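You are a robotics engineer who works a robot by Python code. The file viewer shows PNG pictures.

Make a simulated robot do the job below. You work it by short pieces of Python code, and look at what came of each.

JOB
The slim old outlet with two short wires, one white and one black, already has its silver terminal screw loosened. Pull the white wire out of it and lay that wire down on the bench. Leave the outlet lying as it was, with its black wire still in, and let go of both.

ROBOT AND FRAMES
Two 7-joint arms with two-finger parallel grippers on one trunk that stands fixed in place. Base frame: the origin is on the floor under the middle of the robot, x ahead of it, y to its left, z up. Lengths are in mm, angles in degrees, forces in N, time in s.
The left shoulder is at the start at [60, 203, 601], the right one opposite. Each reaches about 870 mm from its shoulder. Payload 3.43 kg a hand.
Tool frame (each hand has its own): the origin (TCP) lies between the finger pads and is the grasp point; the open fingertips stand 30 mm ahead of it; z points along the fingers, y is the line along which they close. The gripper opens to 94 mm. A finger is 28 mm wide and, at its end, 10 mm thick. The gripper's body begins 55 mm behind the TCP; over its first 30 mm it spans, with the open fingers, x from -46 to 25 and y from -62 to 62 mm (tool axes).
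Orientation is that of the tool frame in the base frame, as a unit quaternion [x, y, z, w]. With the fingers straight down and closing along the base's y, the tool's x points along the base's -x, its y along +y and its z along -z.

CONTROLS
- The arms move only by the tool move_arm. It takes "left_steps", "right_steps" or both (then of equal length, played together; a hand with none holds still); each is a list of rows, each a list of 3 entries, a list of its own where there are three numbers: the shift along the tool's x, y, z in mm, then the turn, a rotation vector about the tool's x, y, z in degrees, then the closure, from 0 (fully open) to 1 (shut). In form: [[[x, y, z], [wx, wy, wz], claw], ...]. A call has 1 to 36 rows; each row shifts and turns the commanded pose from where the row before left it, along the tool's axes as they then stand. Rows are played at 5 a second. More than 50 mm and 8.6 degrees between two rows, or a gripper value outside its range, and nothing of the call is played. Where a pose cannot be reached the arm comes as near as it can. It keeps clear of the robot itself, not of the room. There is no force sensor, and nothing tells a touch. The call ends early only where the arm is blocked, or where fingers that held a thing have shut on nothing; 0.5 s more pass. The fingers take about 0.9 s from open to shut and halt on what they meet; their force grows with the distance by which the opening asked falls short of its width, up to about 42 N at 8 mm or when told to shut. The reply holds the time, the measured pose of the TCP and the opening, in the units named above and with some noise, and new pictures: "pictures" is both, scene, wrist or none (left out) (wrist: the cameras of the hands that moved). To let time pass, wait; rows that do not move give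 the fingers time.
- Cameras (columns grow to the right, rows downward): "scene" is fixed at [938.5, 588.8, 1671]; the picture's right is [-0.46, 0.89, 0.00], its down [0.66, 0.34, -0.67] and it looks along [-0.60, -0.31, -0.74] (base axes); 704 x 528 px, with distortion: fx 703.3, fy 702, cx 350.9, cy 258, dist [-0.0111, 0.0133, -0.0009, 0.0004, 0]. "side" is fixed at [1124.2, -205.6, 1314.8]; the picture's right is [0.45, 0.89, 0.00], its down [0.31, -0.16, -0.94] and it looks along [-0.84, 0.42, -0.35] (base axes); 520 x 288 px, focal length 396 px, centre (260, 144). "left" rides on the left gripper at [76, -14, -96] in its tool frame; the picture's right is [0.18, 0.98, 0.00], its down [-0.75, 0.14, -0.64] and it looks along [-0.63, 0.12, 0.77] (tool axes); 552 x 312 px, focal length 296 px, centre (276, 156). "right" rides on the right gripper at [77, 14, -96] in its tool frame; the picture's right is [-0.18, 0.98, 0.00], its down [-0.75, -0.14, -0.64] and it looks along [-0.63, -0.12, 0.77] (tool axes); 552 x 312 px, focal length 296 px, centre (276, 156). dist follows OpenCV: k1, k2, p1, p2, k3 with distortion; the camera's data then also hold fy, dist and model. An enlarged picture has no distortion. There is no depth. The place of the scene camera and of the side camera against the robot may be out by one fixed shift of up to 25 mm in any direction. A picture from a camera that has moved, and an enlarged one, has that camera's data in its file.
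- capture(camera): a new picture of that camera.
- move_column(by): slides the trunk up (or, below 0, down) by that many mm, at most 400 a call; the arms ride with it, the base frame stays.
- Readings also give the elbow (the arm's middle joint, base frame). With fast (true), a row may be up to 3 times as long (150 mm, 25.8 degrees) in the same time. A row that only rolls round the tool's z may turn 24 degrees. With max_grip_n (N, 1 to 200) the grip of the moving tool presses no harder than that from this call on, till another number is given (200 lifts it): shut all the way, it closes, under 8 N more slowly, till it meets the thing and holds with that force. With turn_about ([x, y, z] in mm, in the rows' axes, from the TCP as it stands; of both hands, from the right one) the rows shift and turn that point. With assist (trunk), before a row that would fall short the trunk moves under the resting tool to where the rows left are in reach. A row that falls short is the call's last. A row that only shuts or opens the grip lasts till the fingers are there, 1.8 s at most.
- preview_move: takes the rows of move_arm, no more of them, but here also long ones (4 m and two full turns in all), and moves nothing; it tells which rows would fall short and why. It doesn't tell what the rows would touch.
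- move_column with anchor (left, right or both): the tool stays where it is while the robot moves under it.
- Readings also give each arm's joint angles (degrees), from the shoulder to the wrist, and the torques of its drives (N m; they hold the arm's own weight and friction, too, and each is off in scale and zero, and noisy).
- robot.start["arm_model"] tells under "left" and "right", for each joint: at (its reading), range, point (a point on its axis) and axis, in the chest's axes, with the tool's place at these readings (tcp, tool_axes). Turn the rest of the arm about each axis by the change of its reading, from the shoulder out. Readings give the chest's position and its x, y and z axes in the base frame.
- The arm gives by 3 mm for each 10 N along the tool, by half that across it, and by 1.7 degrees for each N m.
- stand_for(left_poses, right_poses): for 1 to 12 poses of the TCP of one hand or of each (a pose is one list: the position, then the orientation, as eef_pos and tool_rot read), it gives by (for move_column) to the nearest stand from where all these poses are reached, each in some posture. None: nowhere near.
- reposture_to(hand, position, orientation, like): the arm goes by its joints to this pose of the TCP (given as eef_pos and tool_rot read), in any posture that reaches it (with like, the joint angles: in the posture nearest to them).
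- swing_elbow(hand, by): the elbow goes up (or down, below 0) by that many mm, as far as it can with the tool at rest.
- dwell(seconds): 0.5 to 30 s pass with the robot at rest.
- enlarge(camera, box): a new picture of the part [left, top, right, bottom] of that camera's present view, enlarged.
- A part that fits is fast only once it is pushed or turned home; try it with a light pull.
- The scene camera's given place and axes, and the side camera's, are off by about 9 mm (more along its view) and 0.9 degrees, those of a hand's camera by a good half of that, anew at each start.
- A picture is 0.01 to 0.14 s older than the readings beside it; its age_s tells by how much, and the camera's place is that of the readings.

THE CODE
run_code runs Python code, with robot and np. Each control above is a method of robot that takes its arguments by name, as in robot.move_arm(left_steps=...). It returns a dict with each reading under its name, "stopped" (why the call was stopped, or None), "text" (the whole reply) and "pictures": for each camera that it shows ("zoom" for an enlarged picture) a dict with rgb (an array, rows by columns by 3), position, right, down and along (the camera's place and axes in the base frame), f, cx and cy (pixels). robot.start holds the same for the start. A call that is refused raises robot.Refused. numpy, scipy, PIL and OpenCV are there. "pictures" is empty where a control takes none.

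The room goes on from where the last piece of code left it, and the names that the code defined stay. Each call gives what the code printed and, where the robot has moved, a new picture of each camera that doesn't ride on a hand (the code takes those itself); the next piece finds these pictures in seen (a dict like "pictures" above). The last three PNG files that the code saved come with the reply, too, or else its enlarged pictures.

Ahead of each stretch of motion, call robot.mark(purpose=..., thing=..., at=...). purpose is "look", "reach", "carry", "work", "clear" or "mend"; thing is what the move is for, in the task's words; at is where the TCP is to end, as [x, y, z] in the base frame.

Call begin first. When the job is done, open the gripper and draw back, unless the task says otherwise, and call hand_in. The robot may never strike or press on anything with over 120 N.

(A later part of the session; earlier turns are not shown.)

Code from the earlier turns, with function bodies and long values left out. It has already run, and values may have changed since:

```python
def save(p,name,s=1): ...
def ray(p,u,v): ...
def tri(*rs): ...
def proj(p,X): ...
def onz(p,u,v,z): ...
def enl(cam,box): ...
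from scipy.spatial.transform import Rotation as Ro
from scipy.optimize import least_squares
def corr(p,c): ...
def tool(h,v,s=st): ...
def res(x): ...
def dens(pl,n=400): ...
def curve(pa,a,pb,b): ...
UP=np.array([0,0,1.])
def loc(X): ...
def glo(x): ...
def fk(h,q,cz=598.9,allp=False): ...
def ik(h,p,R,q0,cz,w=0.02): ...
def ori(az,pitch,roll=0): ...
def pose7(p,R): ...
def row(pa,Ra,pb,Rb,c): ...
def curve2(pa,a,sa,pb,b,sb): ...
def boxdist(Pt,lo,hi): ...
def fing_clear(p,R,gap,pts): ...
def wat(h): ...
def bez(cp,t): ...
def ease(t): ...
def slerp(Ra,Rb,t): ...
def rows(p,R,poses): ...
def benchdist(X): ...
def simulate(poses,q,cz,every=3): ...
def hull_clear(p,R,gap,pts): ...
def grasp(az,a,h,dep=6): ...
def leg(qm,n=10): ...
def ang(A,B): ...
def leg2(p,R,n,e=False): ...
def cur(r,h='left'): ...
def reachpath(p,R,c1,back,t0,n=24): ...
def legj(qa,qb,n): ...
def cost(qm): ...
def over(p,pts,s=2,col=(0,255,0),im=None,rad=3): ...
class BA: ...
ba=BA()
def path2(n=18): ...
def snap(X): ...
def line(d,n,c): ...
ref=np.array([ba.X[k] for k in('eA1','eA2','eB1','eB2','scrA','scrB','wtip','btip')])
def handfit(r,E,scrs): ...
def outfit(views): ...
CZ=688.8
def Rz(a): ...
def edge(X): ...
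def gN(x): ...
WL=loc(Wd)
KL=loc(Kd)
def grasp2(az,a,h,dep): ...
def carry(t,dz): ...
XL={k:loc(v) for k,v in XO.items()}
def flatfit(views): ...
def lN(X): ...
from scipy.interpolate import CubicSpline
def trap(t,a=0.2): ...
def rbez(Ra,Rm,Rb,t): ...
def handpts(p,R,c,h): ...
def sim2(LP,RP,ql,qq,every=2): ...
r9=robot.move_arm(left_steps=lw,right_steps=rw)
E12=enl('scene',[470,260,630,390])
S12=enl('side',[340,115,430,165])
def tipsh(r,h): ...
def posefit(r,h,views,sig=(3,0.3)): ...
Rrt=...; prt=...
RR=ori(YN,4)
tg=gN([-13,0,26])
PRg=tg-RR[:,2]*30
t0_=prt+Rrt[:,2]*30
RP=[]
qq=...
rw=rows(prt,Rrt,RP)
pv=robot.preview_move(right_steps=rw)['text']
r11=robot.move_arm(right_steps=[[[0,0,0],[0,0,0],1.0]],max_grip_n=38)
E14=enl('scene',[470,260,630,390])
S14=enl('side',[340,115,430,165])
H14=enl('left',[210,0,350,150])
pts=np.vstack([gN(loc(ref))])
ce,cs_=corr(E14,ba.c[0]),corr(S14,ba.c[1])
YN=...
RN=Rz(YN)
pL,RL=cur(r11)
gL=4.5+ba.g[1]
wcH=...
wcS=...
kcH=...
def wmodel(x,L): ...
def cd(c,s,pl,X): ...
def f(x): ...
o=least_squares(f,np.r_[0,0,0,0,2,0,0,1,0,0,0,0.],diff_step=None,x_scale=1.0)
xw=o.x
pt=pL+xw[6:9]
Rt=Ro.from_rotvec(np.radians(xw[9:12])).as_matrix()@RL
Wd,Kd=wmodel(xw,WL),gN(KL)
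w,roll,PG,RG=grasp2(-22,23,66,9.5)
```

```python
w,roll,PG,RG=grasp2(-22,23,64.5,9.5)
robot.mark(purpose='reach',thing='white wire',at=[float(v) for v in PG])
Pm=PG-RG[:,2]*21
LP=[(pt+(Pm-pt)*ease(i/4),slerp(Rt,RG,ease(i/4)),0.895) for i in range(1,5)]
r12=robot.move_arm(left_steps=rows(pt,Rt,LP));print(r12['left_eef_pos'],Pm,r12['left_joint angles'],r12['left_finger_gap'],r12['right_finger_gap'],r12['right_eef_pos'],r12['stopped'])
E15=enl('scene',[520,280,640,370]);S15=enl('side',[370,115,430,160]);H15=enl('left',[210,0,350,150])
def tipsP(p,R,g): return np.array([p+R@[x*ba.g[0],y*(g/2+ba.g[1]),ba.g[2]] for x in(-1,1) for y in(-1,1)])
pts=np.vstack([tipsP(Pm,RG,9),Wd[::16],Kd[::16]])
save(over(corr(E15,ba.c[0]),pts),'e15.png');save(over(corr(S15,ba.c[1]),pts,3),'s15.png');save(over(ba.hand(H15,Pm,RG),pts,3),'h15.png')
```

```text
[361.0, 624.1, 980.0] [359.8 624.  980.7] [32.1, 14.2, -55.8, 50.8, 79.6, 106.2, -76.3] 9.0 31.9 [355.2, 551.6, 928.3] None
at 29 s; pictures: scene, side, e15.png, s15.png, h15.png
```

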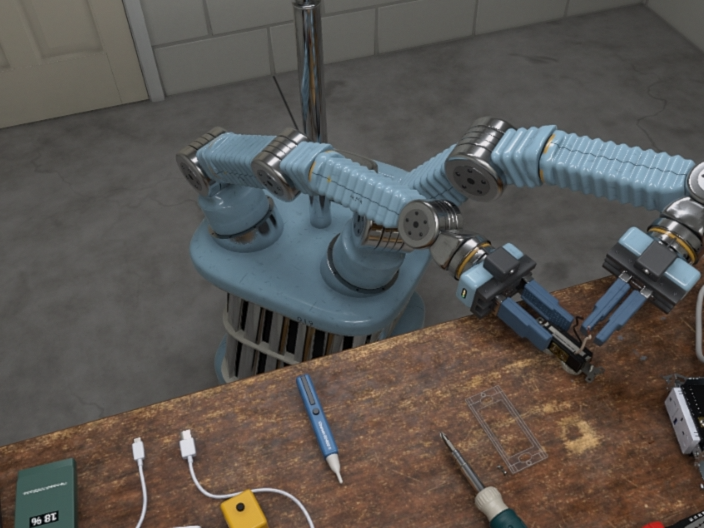

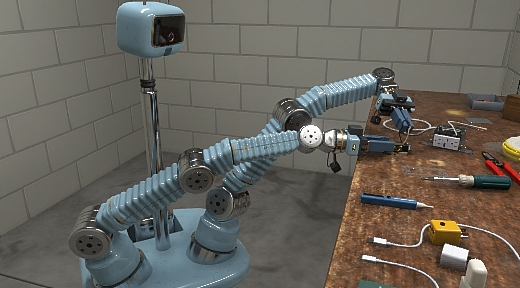

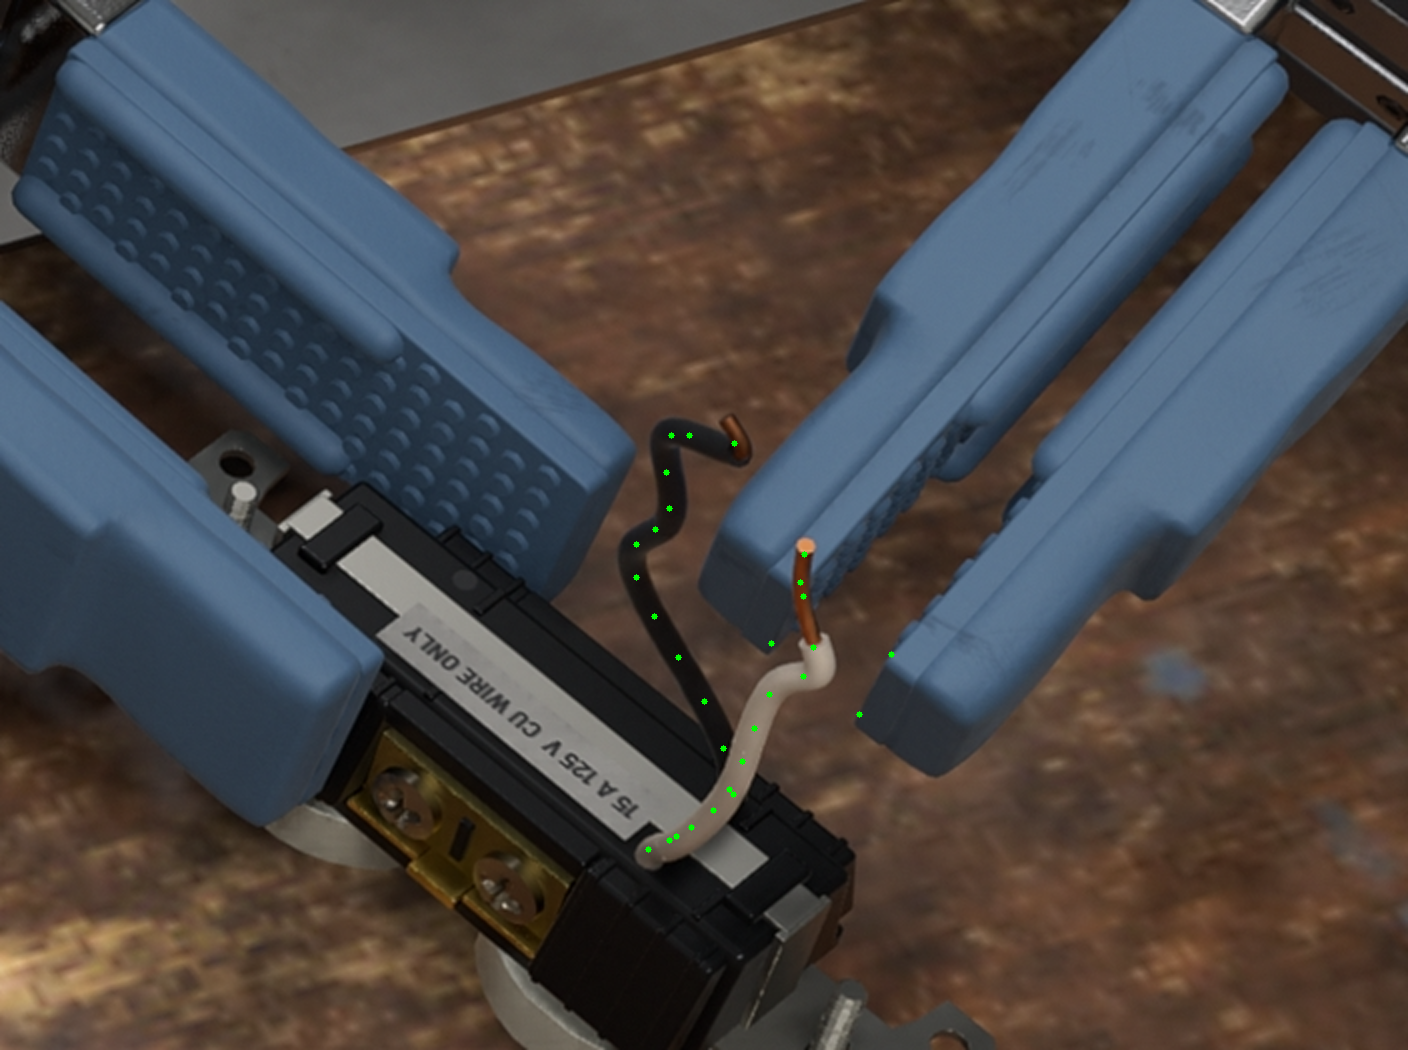

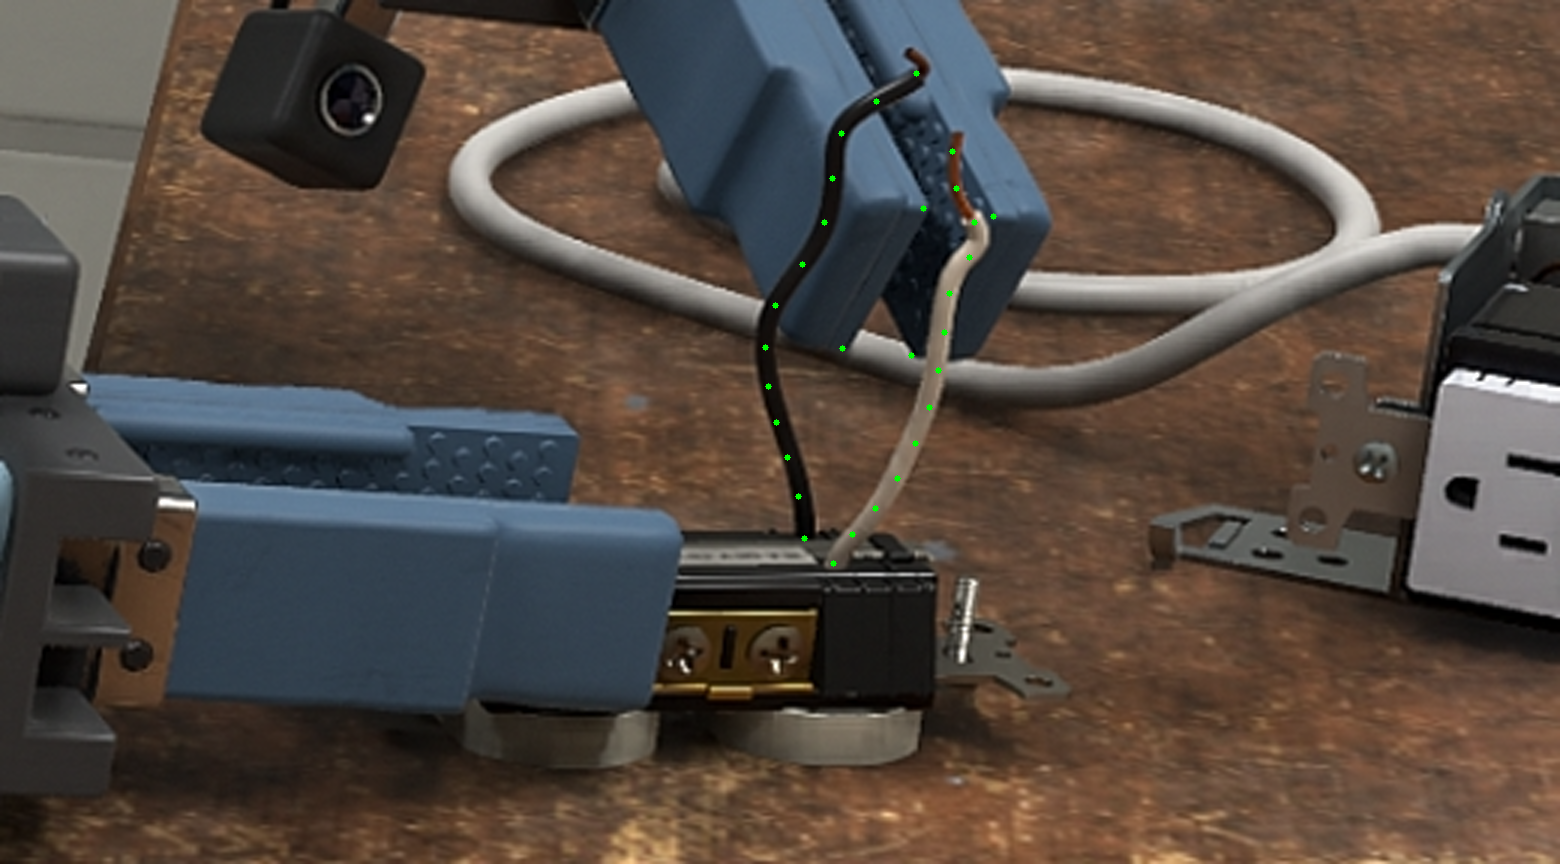

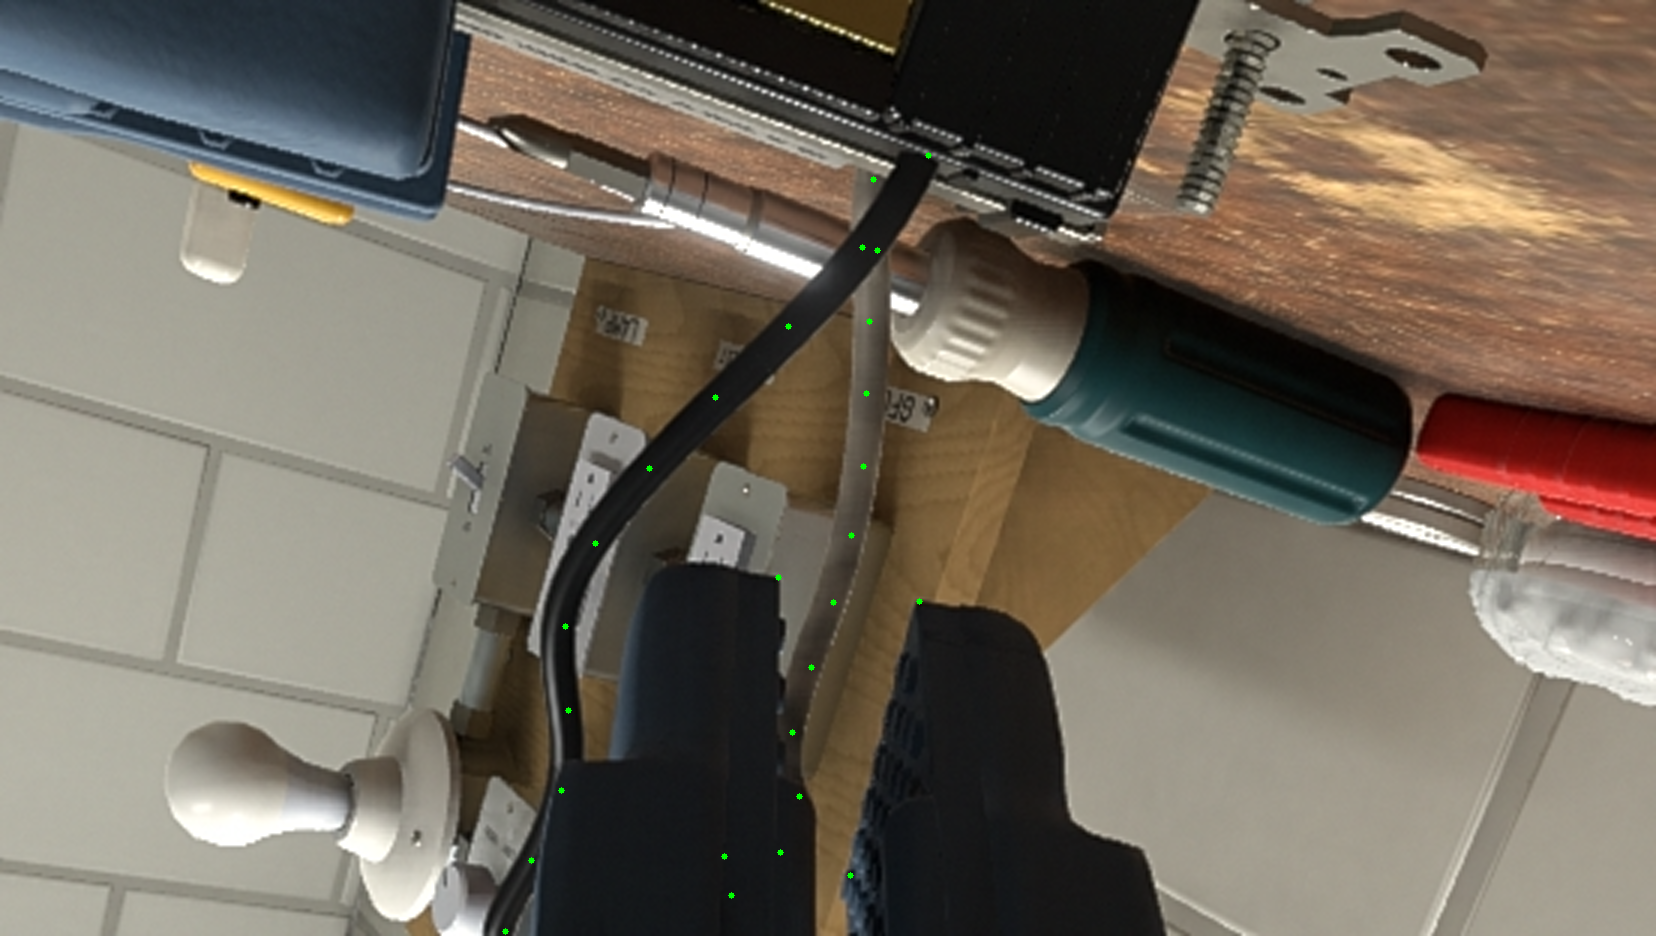

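```python
r13=robot.move_arm(left_steps=line([0,0,20.2],5,0.895)+[[[0,0,0],[0,0,0],0.895],[[0,0,0],[0,0,0],1.0]],max_grip_n=200);print(r13['text']);print(PG)
E16=enl('scene',[520,295,640,385]);S16=enl('side',[370,115,430,160]);H16=enl('left',[210,0,350,150])
pts=np.vstack([tipsP(PG,RG,r13['left_finger_gap']),Wd[::16],Kd[::16]])
save(over(corr(E16,ba.c[0]),pts),'e16.png');save(over(corr(S16,ba.c[1]),pts,3),'s16.png');save(over(ba.hand(H16,PG,RG),pts,3),'h16.png')
```

```text
t: 30.4
left_eef_pos: [378.2, 617.5, 973.8]
left_tool_rot: [0.094, 0.827, -0.147, 0.535]
left_finger_gap: 3.5
left_joint angles: [27.8, 13.2, -55.5, 54.0, 76.5, 102.4, -77.5]
left_joint torques: [-3.8, -15.05, -0.4, -5.81, 0.77, 0.08, 0.03]
left_elbow: [130.9, 382.6, 974.6]
right_eef_pos: [354.9, 551.2, 928.6]
right_tool_rot: [-0.403, 0.614, 0.369, 0.57]
right_finger_gap: 31.9
right_joint angles: [-69.1, 70.8, 8.0, 31.3, -46.1, 13.9, 32.2]
right_joint torques: [-3.0, -21.09, 0.95, -8.23, -0.15, -1.16, 0.06]
right_elbow: [176.2, 67.8, 873.8]
left joints allow a turn about the tool's z of: [90.0, -250.0]
trunk travel left (down, up): [-244.0, 6.0]
chest position: [0.8, 2.2, 688.3]
chest axes: [[1.0, 0.0, -0.0015], [0.0, 1.0, -0.0031], [0.0015, 0.0031, 1.0]]
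[377.7 616.7 972.5]
at 30 s; pictures: scene, side, e16.png, s16.png, h16.png
```

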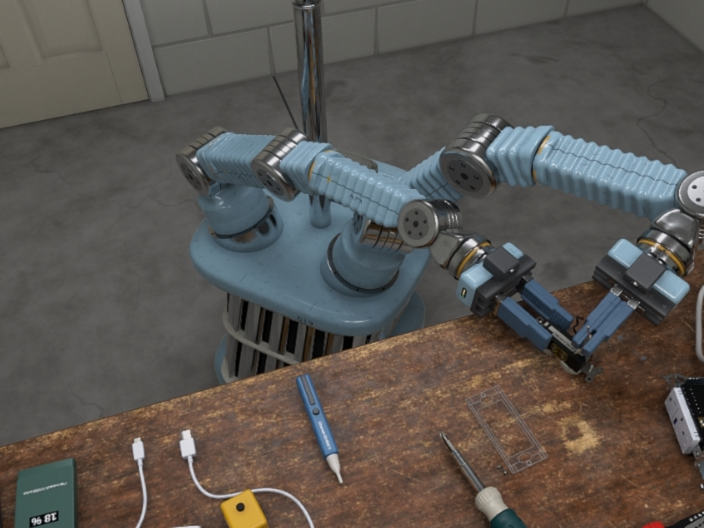

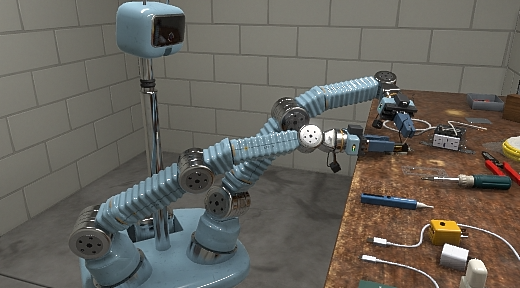

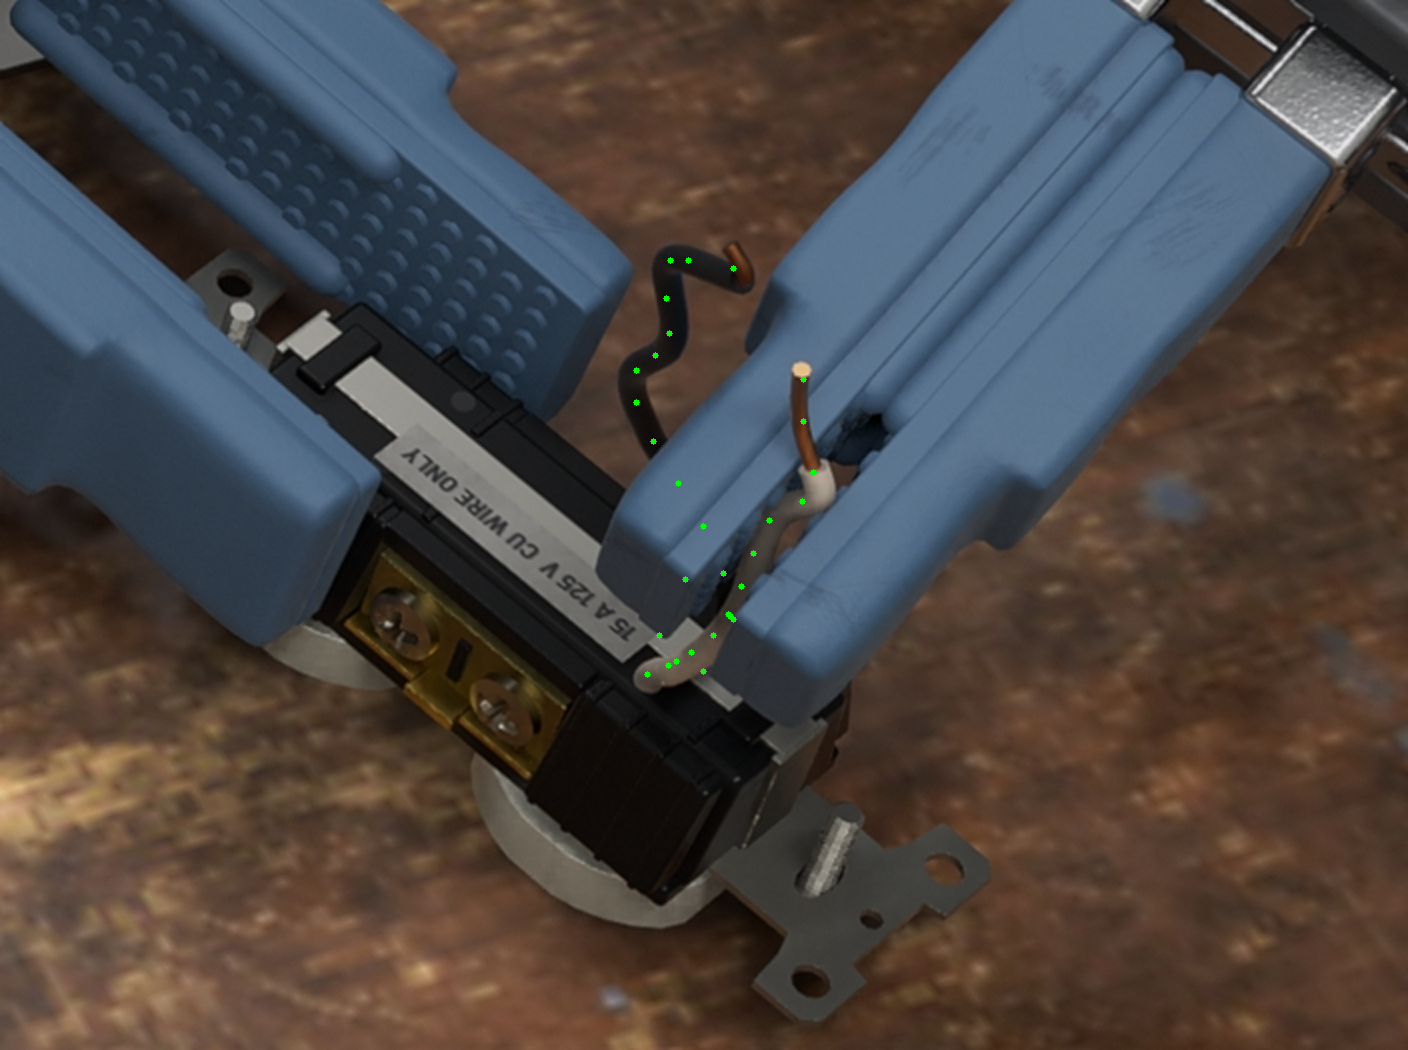

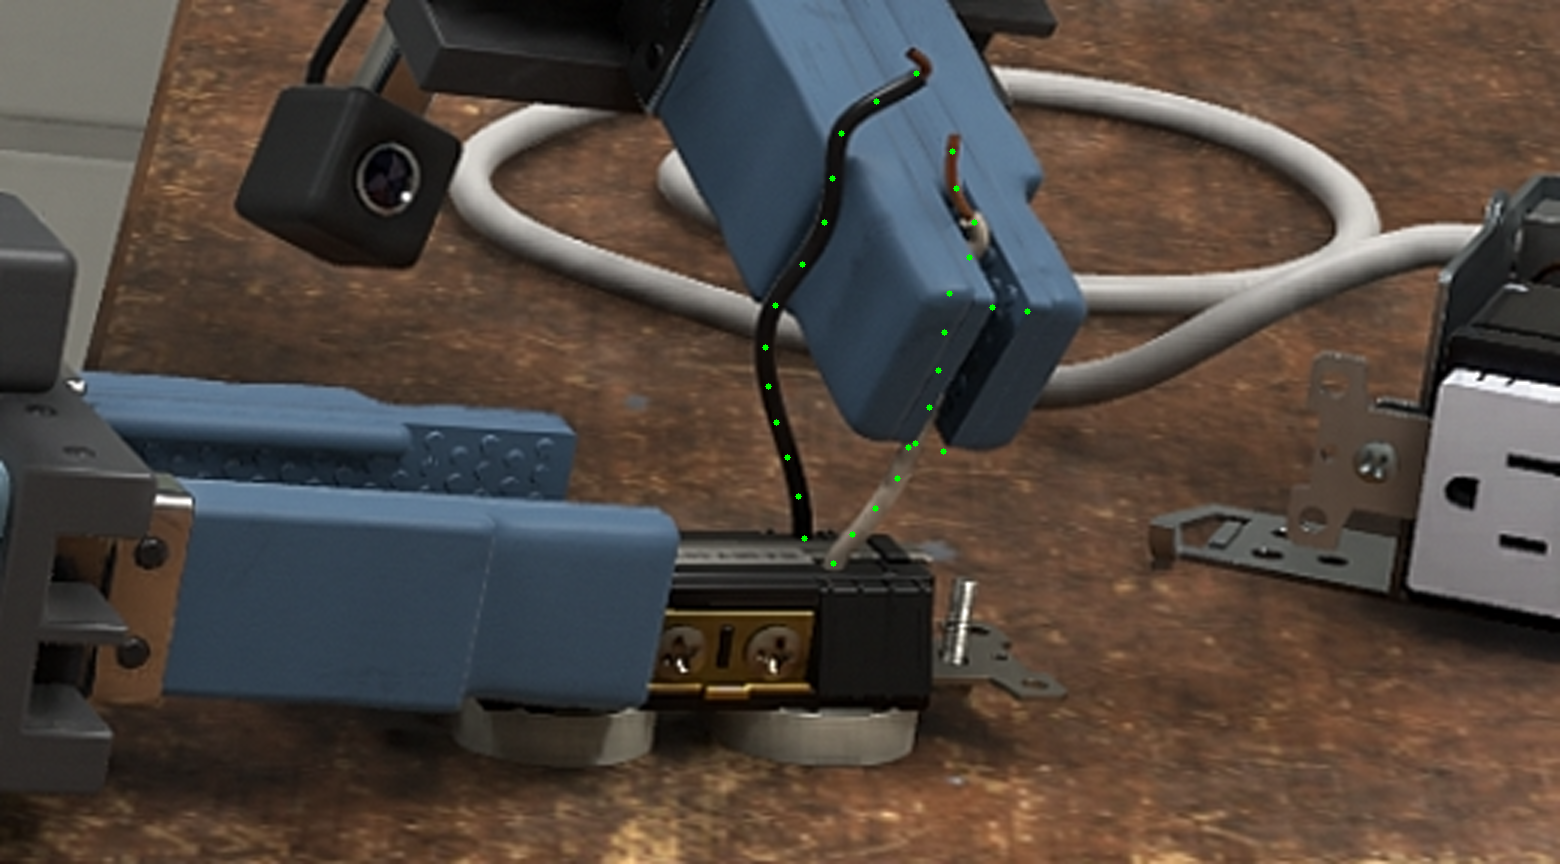

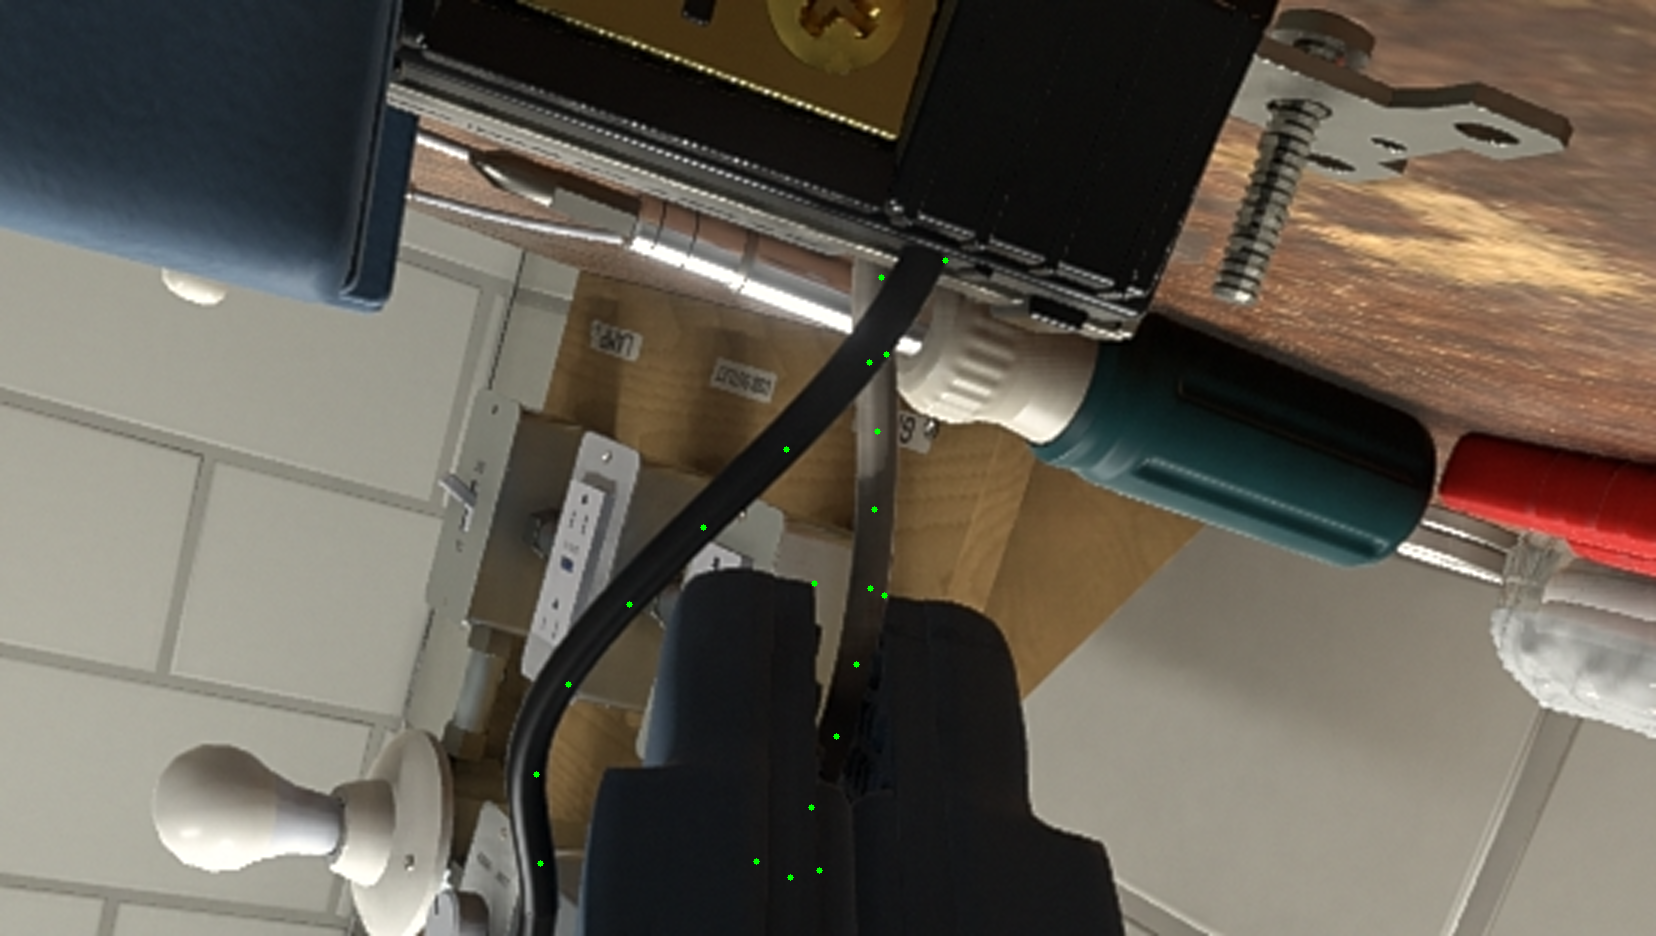

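```python
p13,R13=cur(r13);UN,VN=RN[:,0],RN[:,1]
robot.mark(purpose='work',thing='white wire',at=[float(v) for v in p13+UP*16])
r14=robot.move_arm(left_steps=line(R13.T@(UP*16+UN*0.4),7,1.0));print(r14['text'])
E17=enl('scene',[520,295,640,385]);S17=enl('side',[370,115,430,160]);H17=enl('left',[210,0,350,150])
pts=gN(loc(ref))
save(over(corr(E17,ba.c[0]),pts),'e17.png');save(over(corr(S17,ba.c[1]),pts,3),'s17.png');save(H17,'h17.png',3)
```

```text
t: 32.1
left_eef_pos: [378.6, 617.2, 989.9]
left_tool_rot: [0.094, 0.826, -0.148, 0.535]
left_finger_gap: 3.7
left_joint angles: [30.6, 14.5, -54.8, 48.8, 79.1, 104.4, -73.7]
left_joint torques: [-3.42, -15.61, -0.71, -5.51, 0.73, -0.36, -0.01]
left_elbow: [137.2, 390.7, 970.8]
right_eef_pos: [355.1, 551.3, 928.2]
right_tool_rot: [-0.402, 0.613, 0.37, 0.571]
right_finger_gap: 31.9
right_joint angles: [-69.3, 70.8, 7.4, 31.6, -46.3, 13.4, 32.8]
right_joint torques: [-2.96, -20.97, 1.19, -7.99, -0.11, -0.95, -0.02]
right_elbow: [176.9, 67.2, 871.3]
left joints allow a turn about the tool's z of: [100.0, -240.0]
trunk travel left (down, up): [-244.0, 6.0]
chest position: [0.8, 2.1, 688.3]
chest axes: [[1.0, 0.0, -0.0015], [0.0, 1.0, -0.0031], [0.0015, 0.0031, 1.0]]
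at 32 s; pictures: scene, side, e17.png, s17.png, h17.png
```

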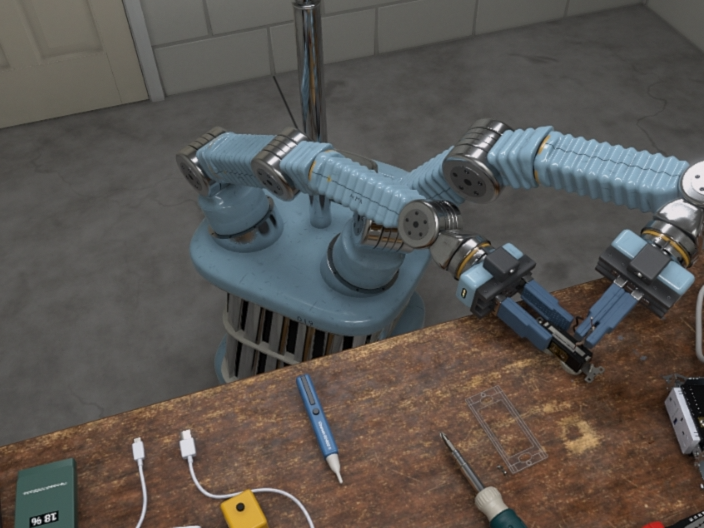

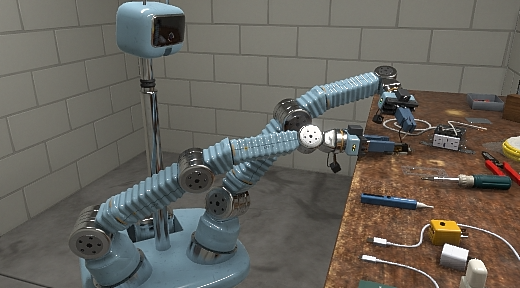

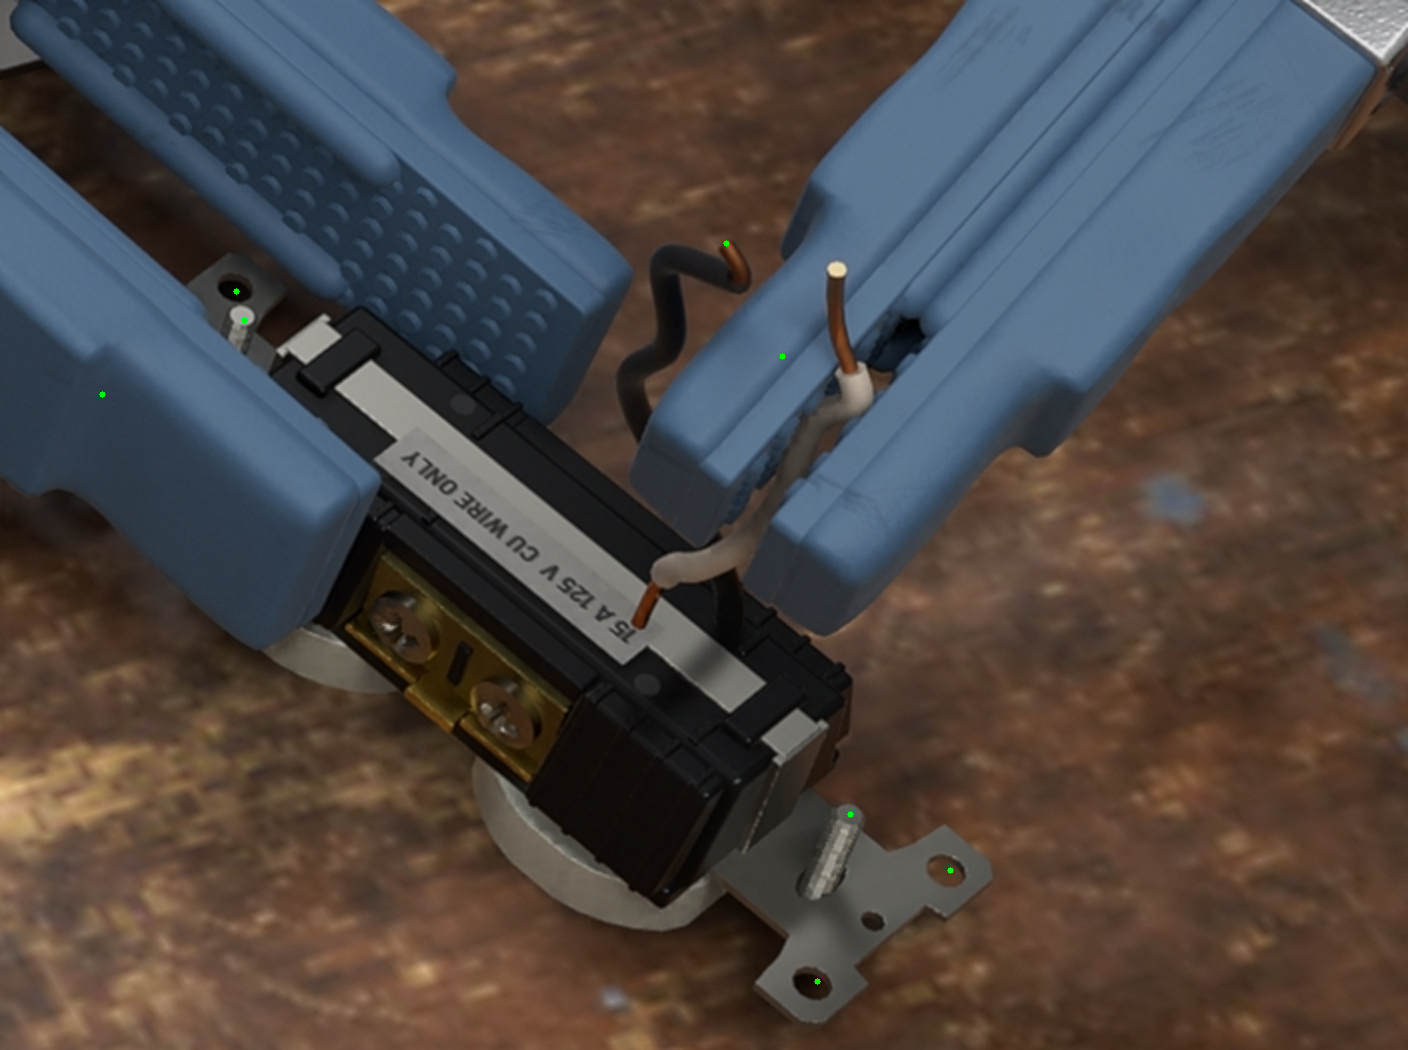

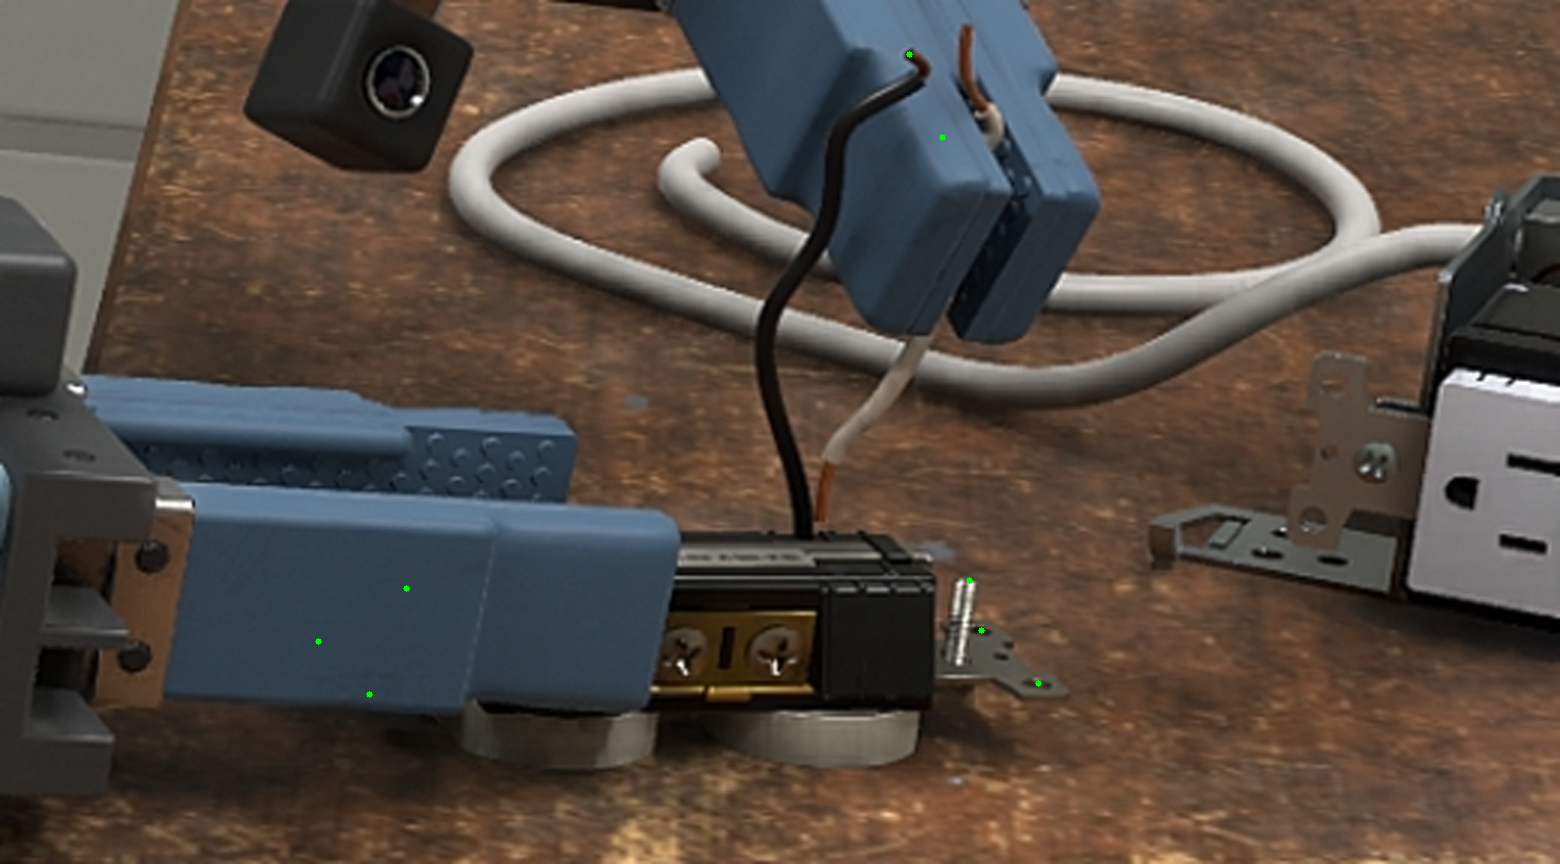

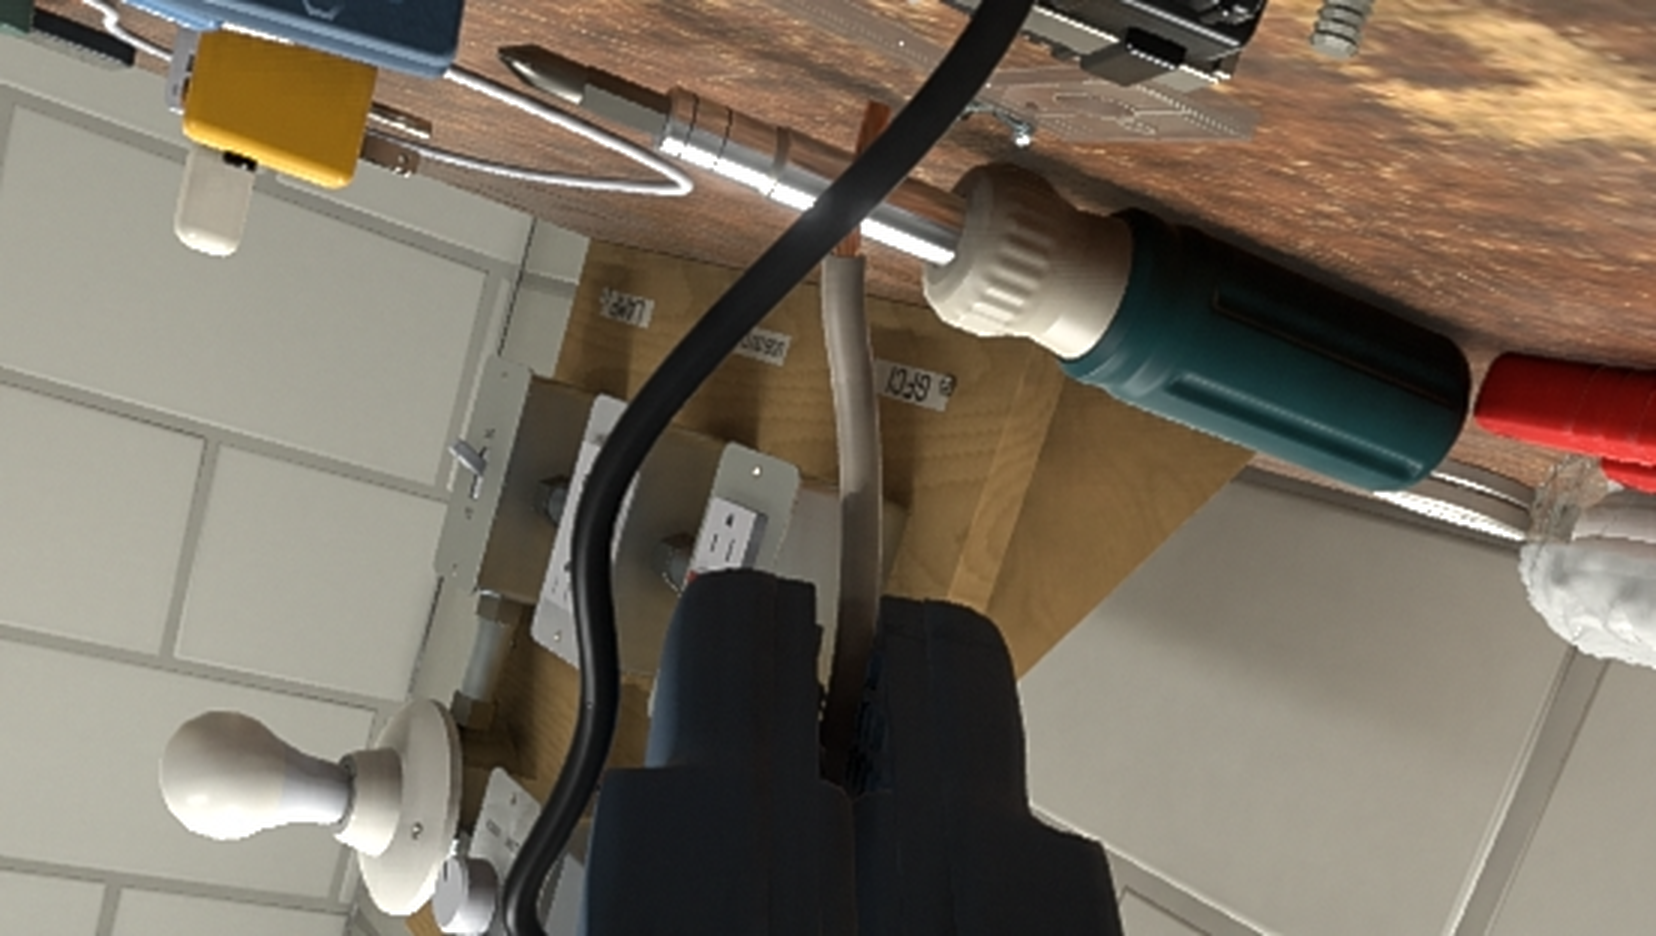

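```python
ce,cs_=corr(E17,ba.c[0]),corr(S17,ba.c[1])
pt,Rt=posefit(r14,'left',[(ce,2,{(-1,-1):(726,486),(1,-1):(699,541),(-1,1):(771,525),(1,1):(742,580)}),(cs_,3,{(-1,-1):(1009,193),(1,-1):(925,336),(-1,1):(1042,197),(1,1):(960,340)})])
ch=ba.hand(H17,pt,Rt);Q={}
for n,a,b,c in(('low',(638,625),(821,520),(877,103)),('went',(660,577),(829,461),(845,256)),('wins',(851,370),(986,109),None),('wtip',(836,270),(968,28),None)):
    rs=[ray(ce,a[0]/2,a[1]/2),ray(cs_,b[0]/3,b[1]/3)]+([ray(ch,c[0]/3,c[1]/3)] if c else [])
    x,e=tri(*rs);Q[n]=(x-pt)@Rt;print(n,Q[n],lN(x),np.round(e,1))
WH=(Wd-PG)@RG;tt=np.linspace(0,1,len(WH))[:,None];WH=WH+(1-tt)*(Q['went']-WH[0])+tt*(Q['wtip']-WH[-1]);WH=dens(np.vstack([Q['low'],WH]),80)
def layori(az,pitch,lean):
    R=ori(az,pitch);return Ro.from_rotvec(np.radians(lean)*np.array([np.cos(np.radians(az)),np.sin(np.radians(az)),0])).as_matrix()@R
def fingpts(g): return np.array([[x,y*(g/2+k),30] for x in(-13.7,13.7) for y in(-1,1) for k in(0,10)])
q14=np.array(r14['left_joint angles'])
for pitch in(90,93,96):
  for lean in(10,14,18):
    R=layori(-28,pitch,lean);wz=(WH@R.T)[:,2];fz=[(fingpts(g)@R.T)[:,2].min() for g in(3.7,14)]
    p=np.array([298,655,900+1.5-min(fz[1],wz.min()-1)]);p[:2]-=R[:2,2]*25
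    q,e=ik('left',p,R,np.array([40,10,-30,50,0,100,-70.]),CZ)
    print(pitch,lean,'tcp',p,'wire low/mean/top',np.round([wz[0]+p[2]-900,wz.mean()+p[2]-900,wz[-1]+p[2]-900],1),'finger',np.round(np.array(fz)+p[2]-900,1),q,round(e,1))
```

```text
left true - reading [-0.8 -0.1 -1.  -0.1  0.4 -0. ]
low [47.  -4.4 32.6] [15.6 -7.  33.9] [0.3 0.3 0.5]
went [38.5 -5.3 29. ] [16.  -7.  43.2] [0.2 0.2 0.1]
wins [-15.6  -1.   13.5] [ 29.2 -12.7  97.8] [0.1 0.1]
wtip [-26.3  -7.5   9.5] [ 24.6 -13.7 110. ] [0.1 0.1]
90 10 tcp [296.  651.2 935.4] wire low/mean/top [ 2.5 12.8 24.7] finger [3.8 2.9] [ 32.7  13.6 -25.5  35.8  -6.  104.9 -87.9] 0.0
90 14 tcp [295.2 649.7 935.2] wire low/mean/top [ 2.5 12.7 24.1] finger [3.2 2. ] [ 29.4   8.  -23.3  45.5 -11.   97.  -85.1] 0.0
90 18 tcp [294.4 648.2 935.3] wire low/mean/top [ 2.9 13.1 23.9] finger [3.1 1.5] [ 28.1   3.4 -20.5  53.  -15.1  90.4 -82.4] 0.0
93 10 tcp [297.1 650.6 934.7] wire low/mean/top [ 4.3 12.6 22.7] finger [2.4 1.5] [ 30.4  13.8 -26.   36.3  -9.7 104.8 -87.1] 0.0
93 14 tcp [296.3 649.1 935.4] wire low/mean/top [ 5.1 13.4 23. ] finger [2.7 1.5] [ 27.6   8.4 -23.3  45.4 -14.8  97.4 -83.9] 0.0
93 18 tcp [295.5 647.6 935.9] wire low/mean/top [ 6.  14.2 23.3] finger [3.1 1.5] [ 26.6   3.9 -20.1  52.8 -19.   91.1 -80.8] 0.0
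96 10 tcp [298.3 650.  935.2] wire low/mean/top [ 7.4 13.8 21.9] finger [2.4 1.5] [ 28.4  14.4 -26.6  36.1 -13.1 105.2 -86.6] 0.0
96 14 tcp [297.5 648.5 936. ] wire low/mean/top [ 8.2 14.6 22.3] finger [2.7 1.5] [ 25.8   9.  -23.5  45.2 -18.4  98.  -82.8] 0.0
96 18 tcp [296.7 647.  936.5] wire low/mean/top [ 9.  15.4 22.6] finger [3.1 1.5] [ 25.1   4.4 -19.8  52.6 -22.8  91.9 -79.2] 0.0
at 32 s; pictures: none, as the robot has not moved
```

```python
RLd=layori(-28,91,13);wz=(WH@RLd.T)[:,2];fz=(fingpts(14)@RLd.T)[:,2].min()
PLd=np.array([298,655,900+1.0-min(fz,wz.min()-1)]);PLd[:2]-=RLd[:2,2]*25
tp0=pt+Rt[:,2]*30;tpE=PLd+RLd[:,2]*30+UP*7;print(lN(tp0),lN(tpE))
l0=lN(tp0);lE=lN(tpE)
keys=gN([l0,l0+[7,1,2],l0+[13,10,4],l0+[14,28,0],[35,42,62],[31,78,32],lE])
s=np.r_[0,np.cumsum(np.linalg.norm(np.diff(keys,axis=0),axis=1))];sp=CubicSpline(s/s[-1],keys,bc_type='natural')
Rm=Ro.from_rotvec(np.radians(14)*slerp(Rt,RLd,.5)[:,0]*-1).as_matrix()@slerp(Rt,RLd,.5)
N=20;LP=[]
for i in range(1,N+1):
    R=rbez(Rt,Rm,RLd,ease(np.clip((i-4)/14,0,1)));LP.append((sp(ease(i/N))-R[:,2]*30,R,1.0))
q=q14.copy();box=np.array([[353.5,705.2,904],[385,735,950],[385,735,905],[370,790,960]])
for i,(p,R,c) in enumerate(LP):
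    q,e=ik('left',p,R,q,CZ);Wg=WH@R.T+p
    print(i,q.round(),round(e),'blk',round(fing_clear(p,R,3.7,Kd)-1.6,1),round(np.linalg.norm(Wg[:,None]-Kd[None],axis=2).min()-3.2,1),'body',round(boxdist((Kd-p)@R,[-46,-52,-140],[25,52,-55])),'outlet',round(boxdist(lN(Wg),[-54,-17,0],[54,17,27]),1),'wire h',round(Wg[:,2].min()-900),'cam',round((p+R@[102,-14,-107])[2]-900),'box',round(boxdist((box-p)@R,[-46,-52,-140],[25,52,-55])))
lw=rows(pt,Rt,LP);print(max(np.linalg.norm(x[1]) for x in lw));print(robot.preview_move(left_steps=lw+[row(LP[-1][0],RLd,PLd,RLd,1)])['text'])
```

```text
[ 28.1 -21.9  77. ] [29.5 94.1 11.8]
0 [ 32.  16. -55.  47.  80. 105. -73.] 0 blk 5.3 7.0 body 69 outlet 7.2 wire h 34 cam 40 box 75
1 [ 34.  17. -54.  46.  82. 106. -72.] 0 blk 6.8 8.9 body 69 outlet 8.0 wire h 35 cam 41 box 73
2 [ 37.  18. -54.  43.  84. 107. -71.] 0 blk 9.8 9.6 body 71 outlet 9.3 wire h 37 cam 42 box 70
3 [ 40.  20. -53.  40.  86. 108. -70.] 0 blk 13.6 9.2 body 76 outlet 10.6 wire h 38 cam 44 box 70
4 [ 42.  21. -53.  37.  87. 109. -69.] 0 blk 17.1 10.7 body 83 outlet 10.7 wire h 38 cam 46 box 74
5 [ 43.  21. -54.  36.  86. 110. -70.] 0 blk 21.4 16.3 body 87 outlet 9.4 wire h 36 cam 51 box 81
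6 [ 42.  20. -56.  35.  83. 110. -72.] 0 blk 24.7 25.6 body 90 outlet 16.3 wire h 34 cam 59 box 91
7 [ 40.  19. -58.  33.  78. 110. -74.] 0 blk 27.4 36.7 body 91 outlet 28.8 wire h 32 cam 71 box 101
8 [ 37.  19. -62.  32.  72. 110. -77.] 0 blk 32.0 42.1 body 91 outlet 39.0 wire h 31 cam 84 box 112
9 [ 33.  18. -65.  32.  65. 110. -80.] 0 blk 36.5 44.2 body 88 outlet 46.9 wire h 30 cam 97 box 120
10 [ 29.  18. -69.  31.  58. 109. -83.] 0 blk 39.1 46.6 body 84 outlet 52.2 wire h 29 cam 111 box 124
11 [ 25.  18. -73.  31.  51. 109. -86.] 0 blk 42.8 49.1 body 79 outlet 54.4 wire h 27 cam 123 box 125
12 [ 20.  19. -76.  31.  45. 109. -89.] 0 blk 47.6 49.3 body 73 outlet 52.3 wire h 25 cam 133 box 122
13 [ 16.  20. -80.  32.  39. 108. -92.] 0 blk 52.8 49.5 body 68 outlet 48.3 wire h 23 cam 141 box 117
14 [ 12.  21. -83.  33.  34. 107. -95.] 0 blk 58.1 50.4 body 62 outlet 46.1 wire h 21 cam 146 box 111
15 [  9.  22. -85.  35.  30. 106. -98.] 0 blk 63.3 52.2 body 59 outlet 45.9 wire h 18 cam 149 box 105
16 [  7.  22. -87.  37.  27. 105. -99.] 0 blk 67.3 54.2 body 58 outlet 47.1 wire h 16 cam 149 box 101
17 [   5.   22.  -88.   38.   26.  104. -100.] 0 blk 69.5 56.3 body 58 outlet 49.0 wire h 13 cam 147 box 98
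18 [   4.   22.  -89.   40.   25.  103. -101.] 0 blk 70.9 57.9 body 59 outlet 50.6 wire h 10 cam 145 box 97
19 [   3.   22.  -89.   40.   25.  103. -101.] 0 blk 71.5 58.5 body 59 outlet 51.2 wire h 9 cam 144 box 97
7.631019232492814
every row is in reach
at 32 s; pictures: scene, side
```

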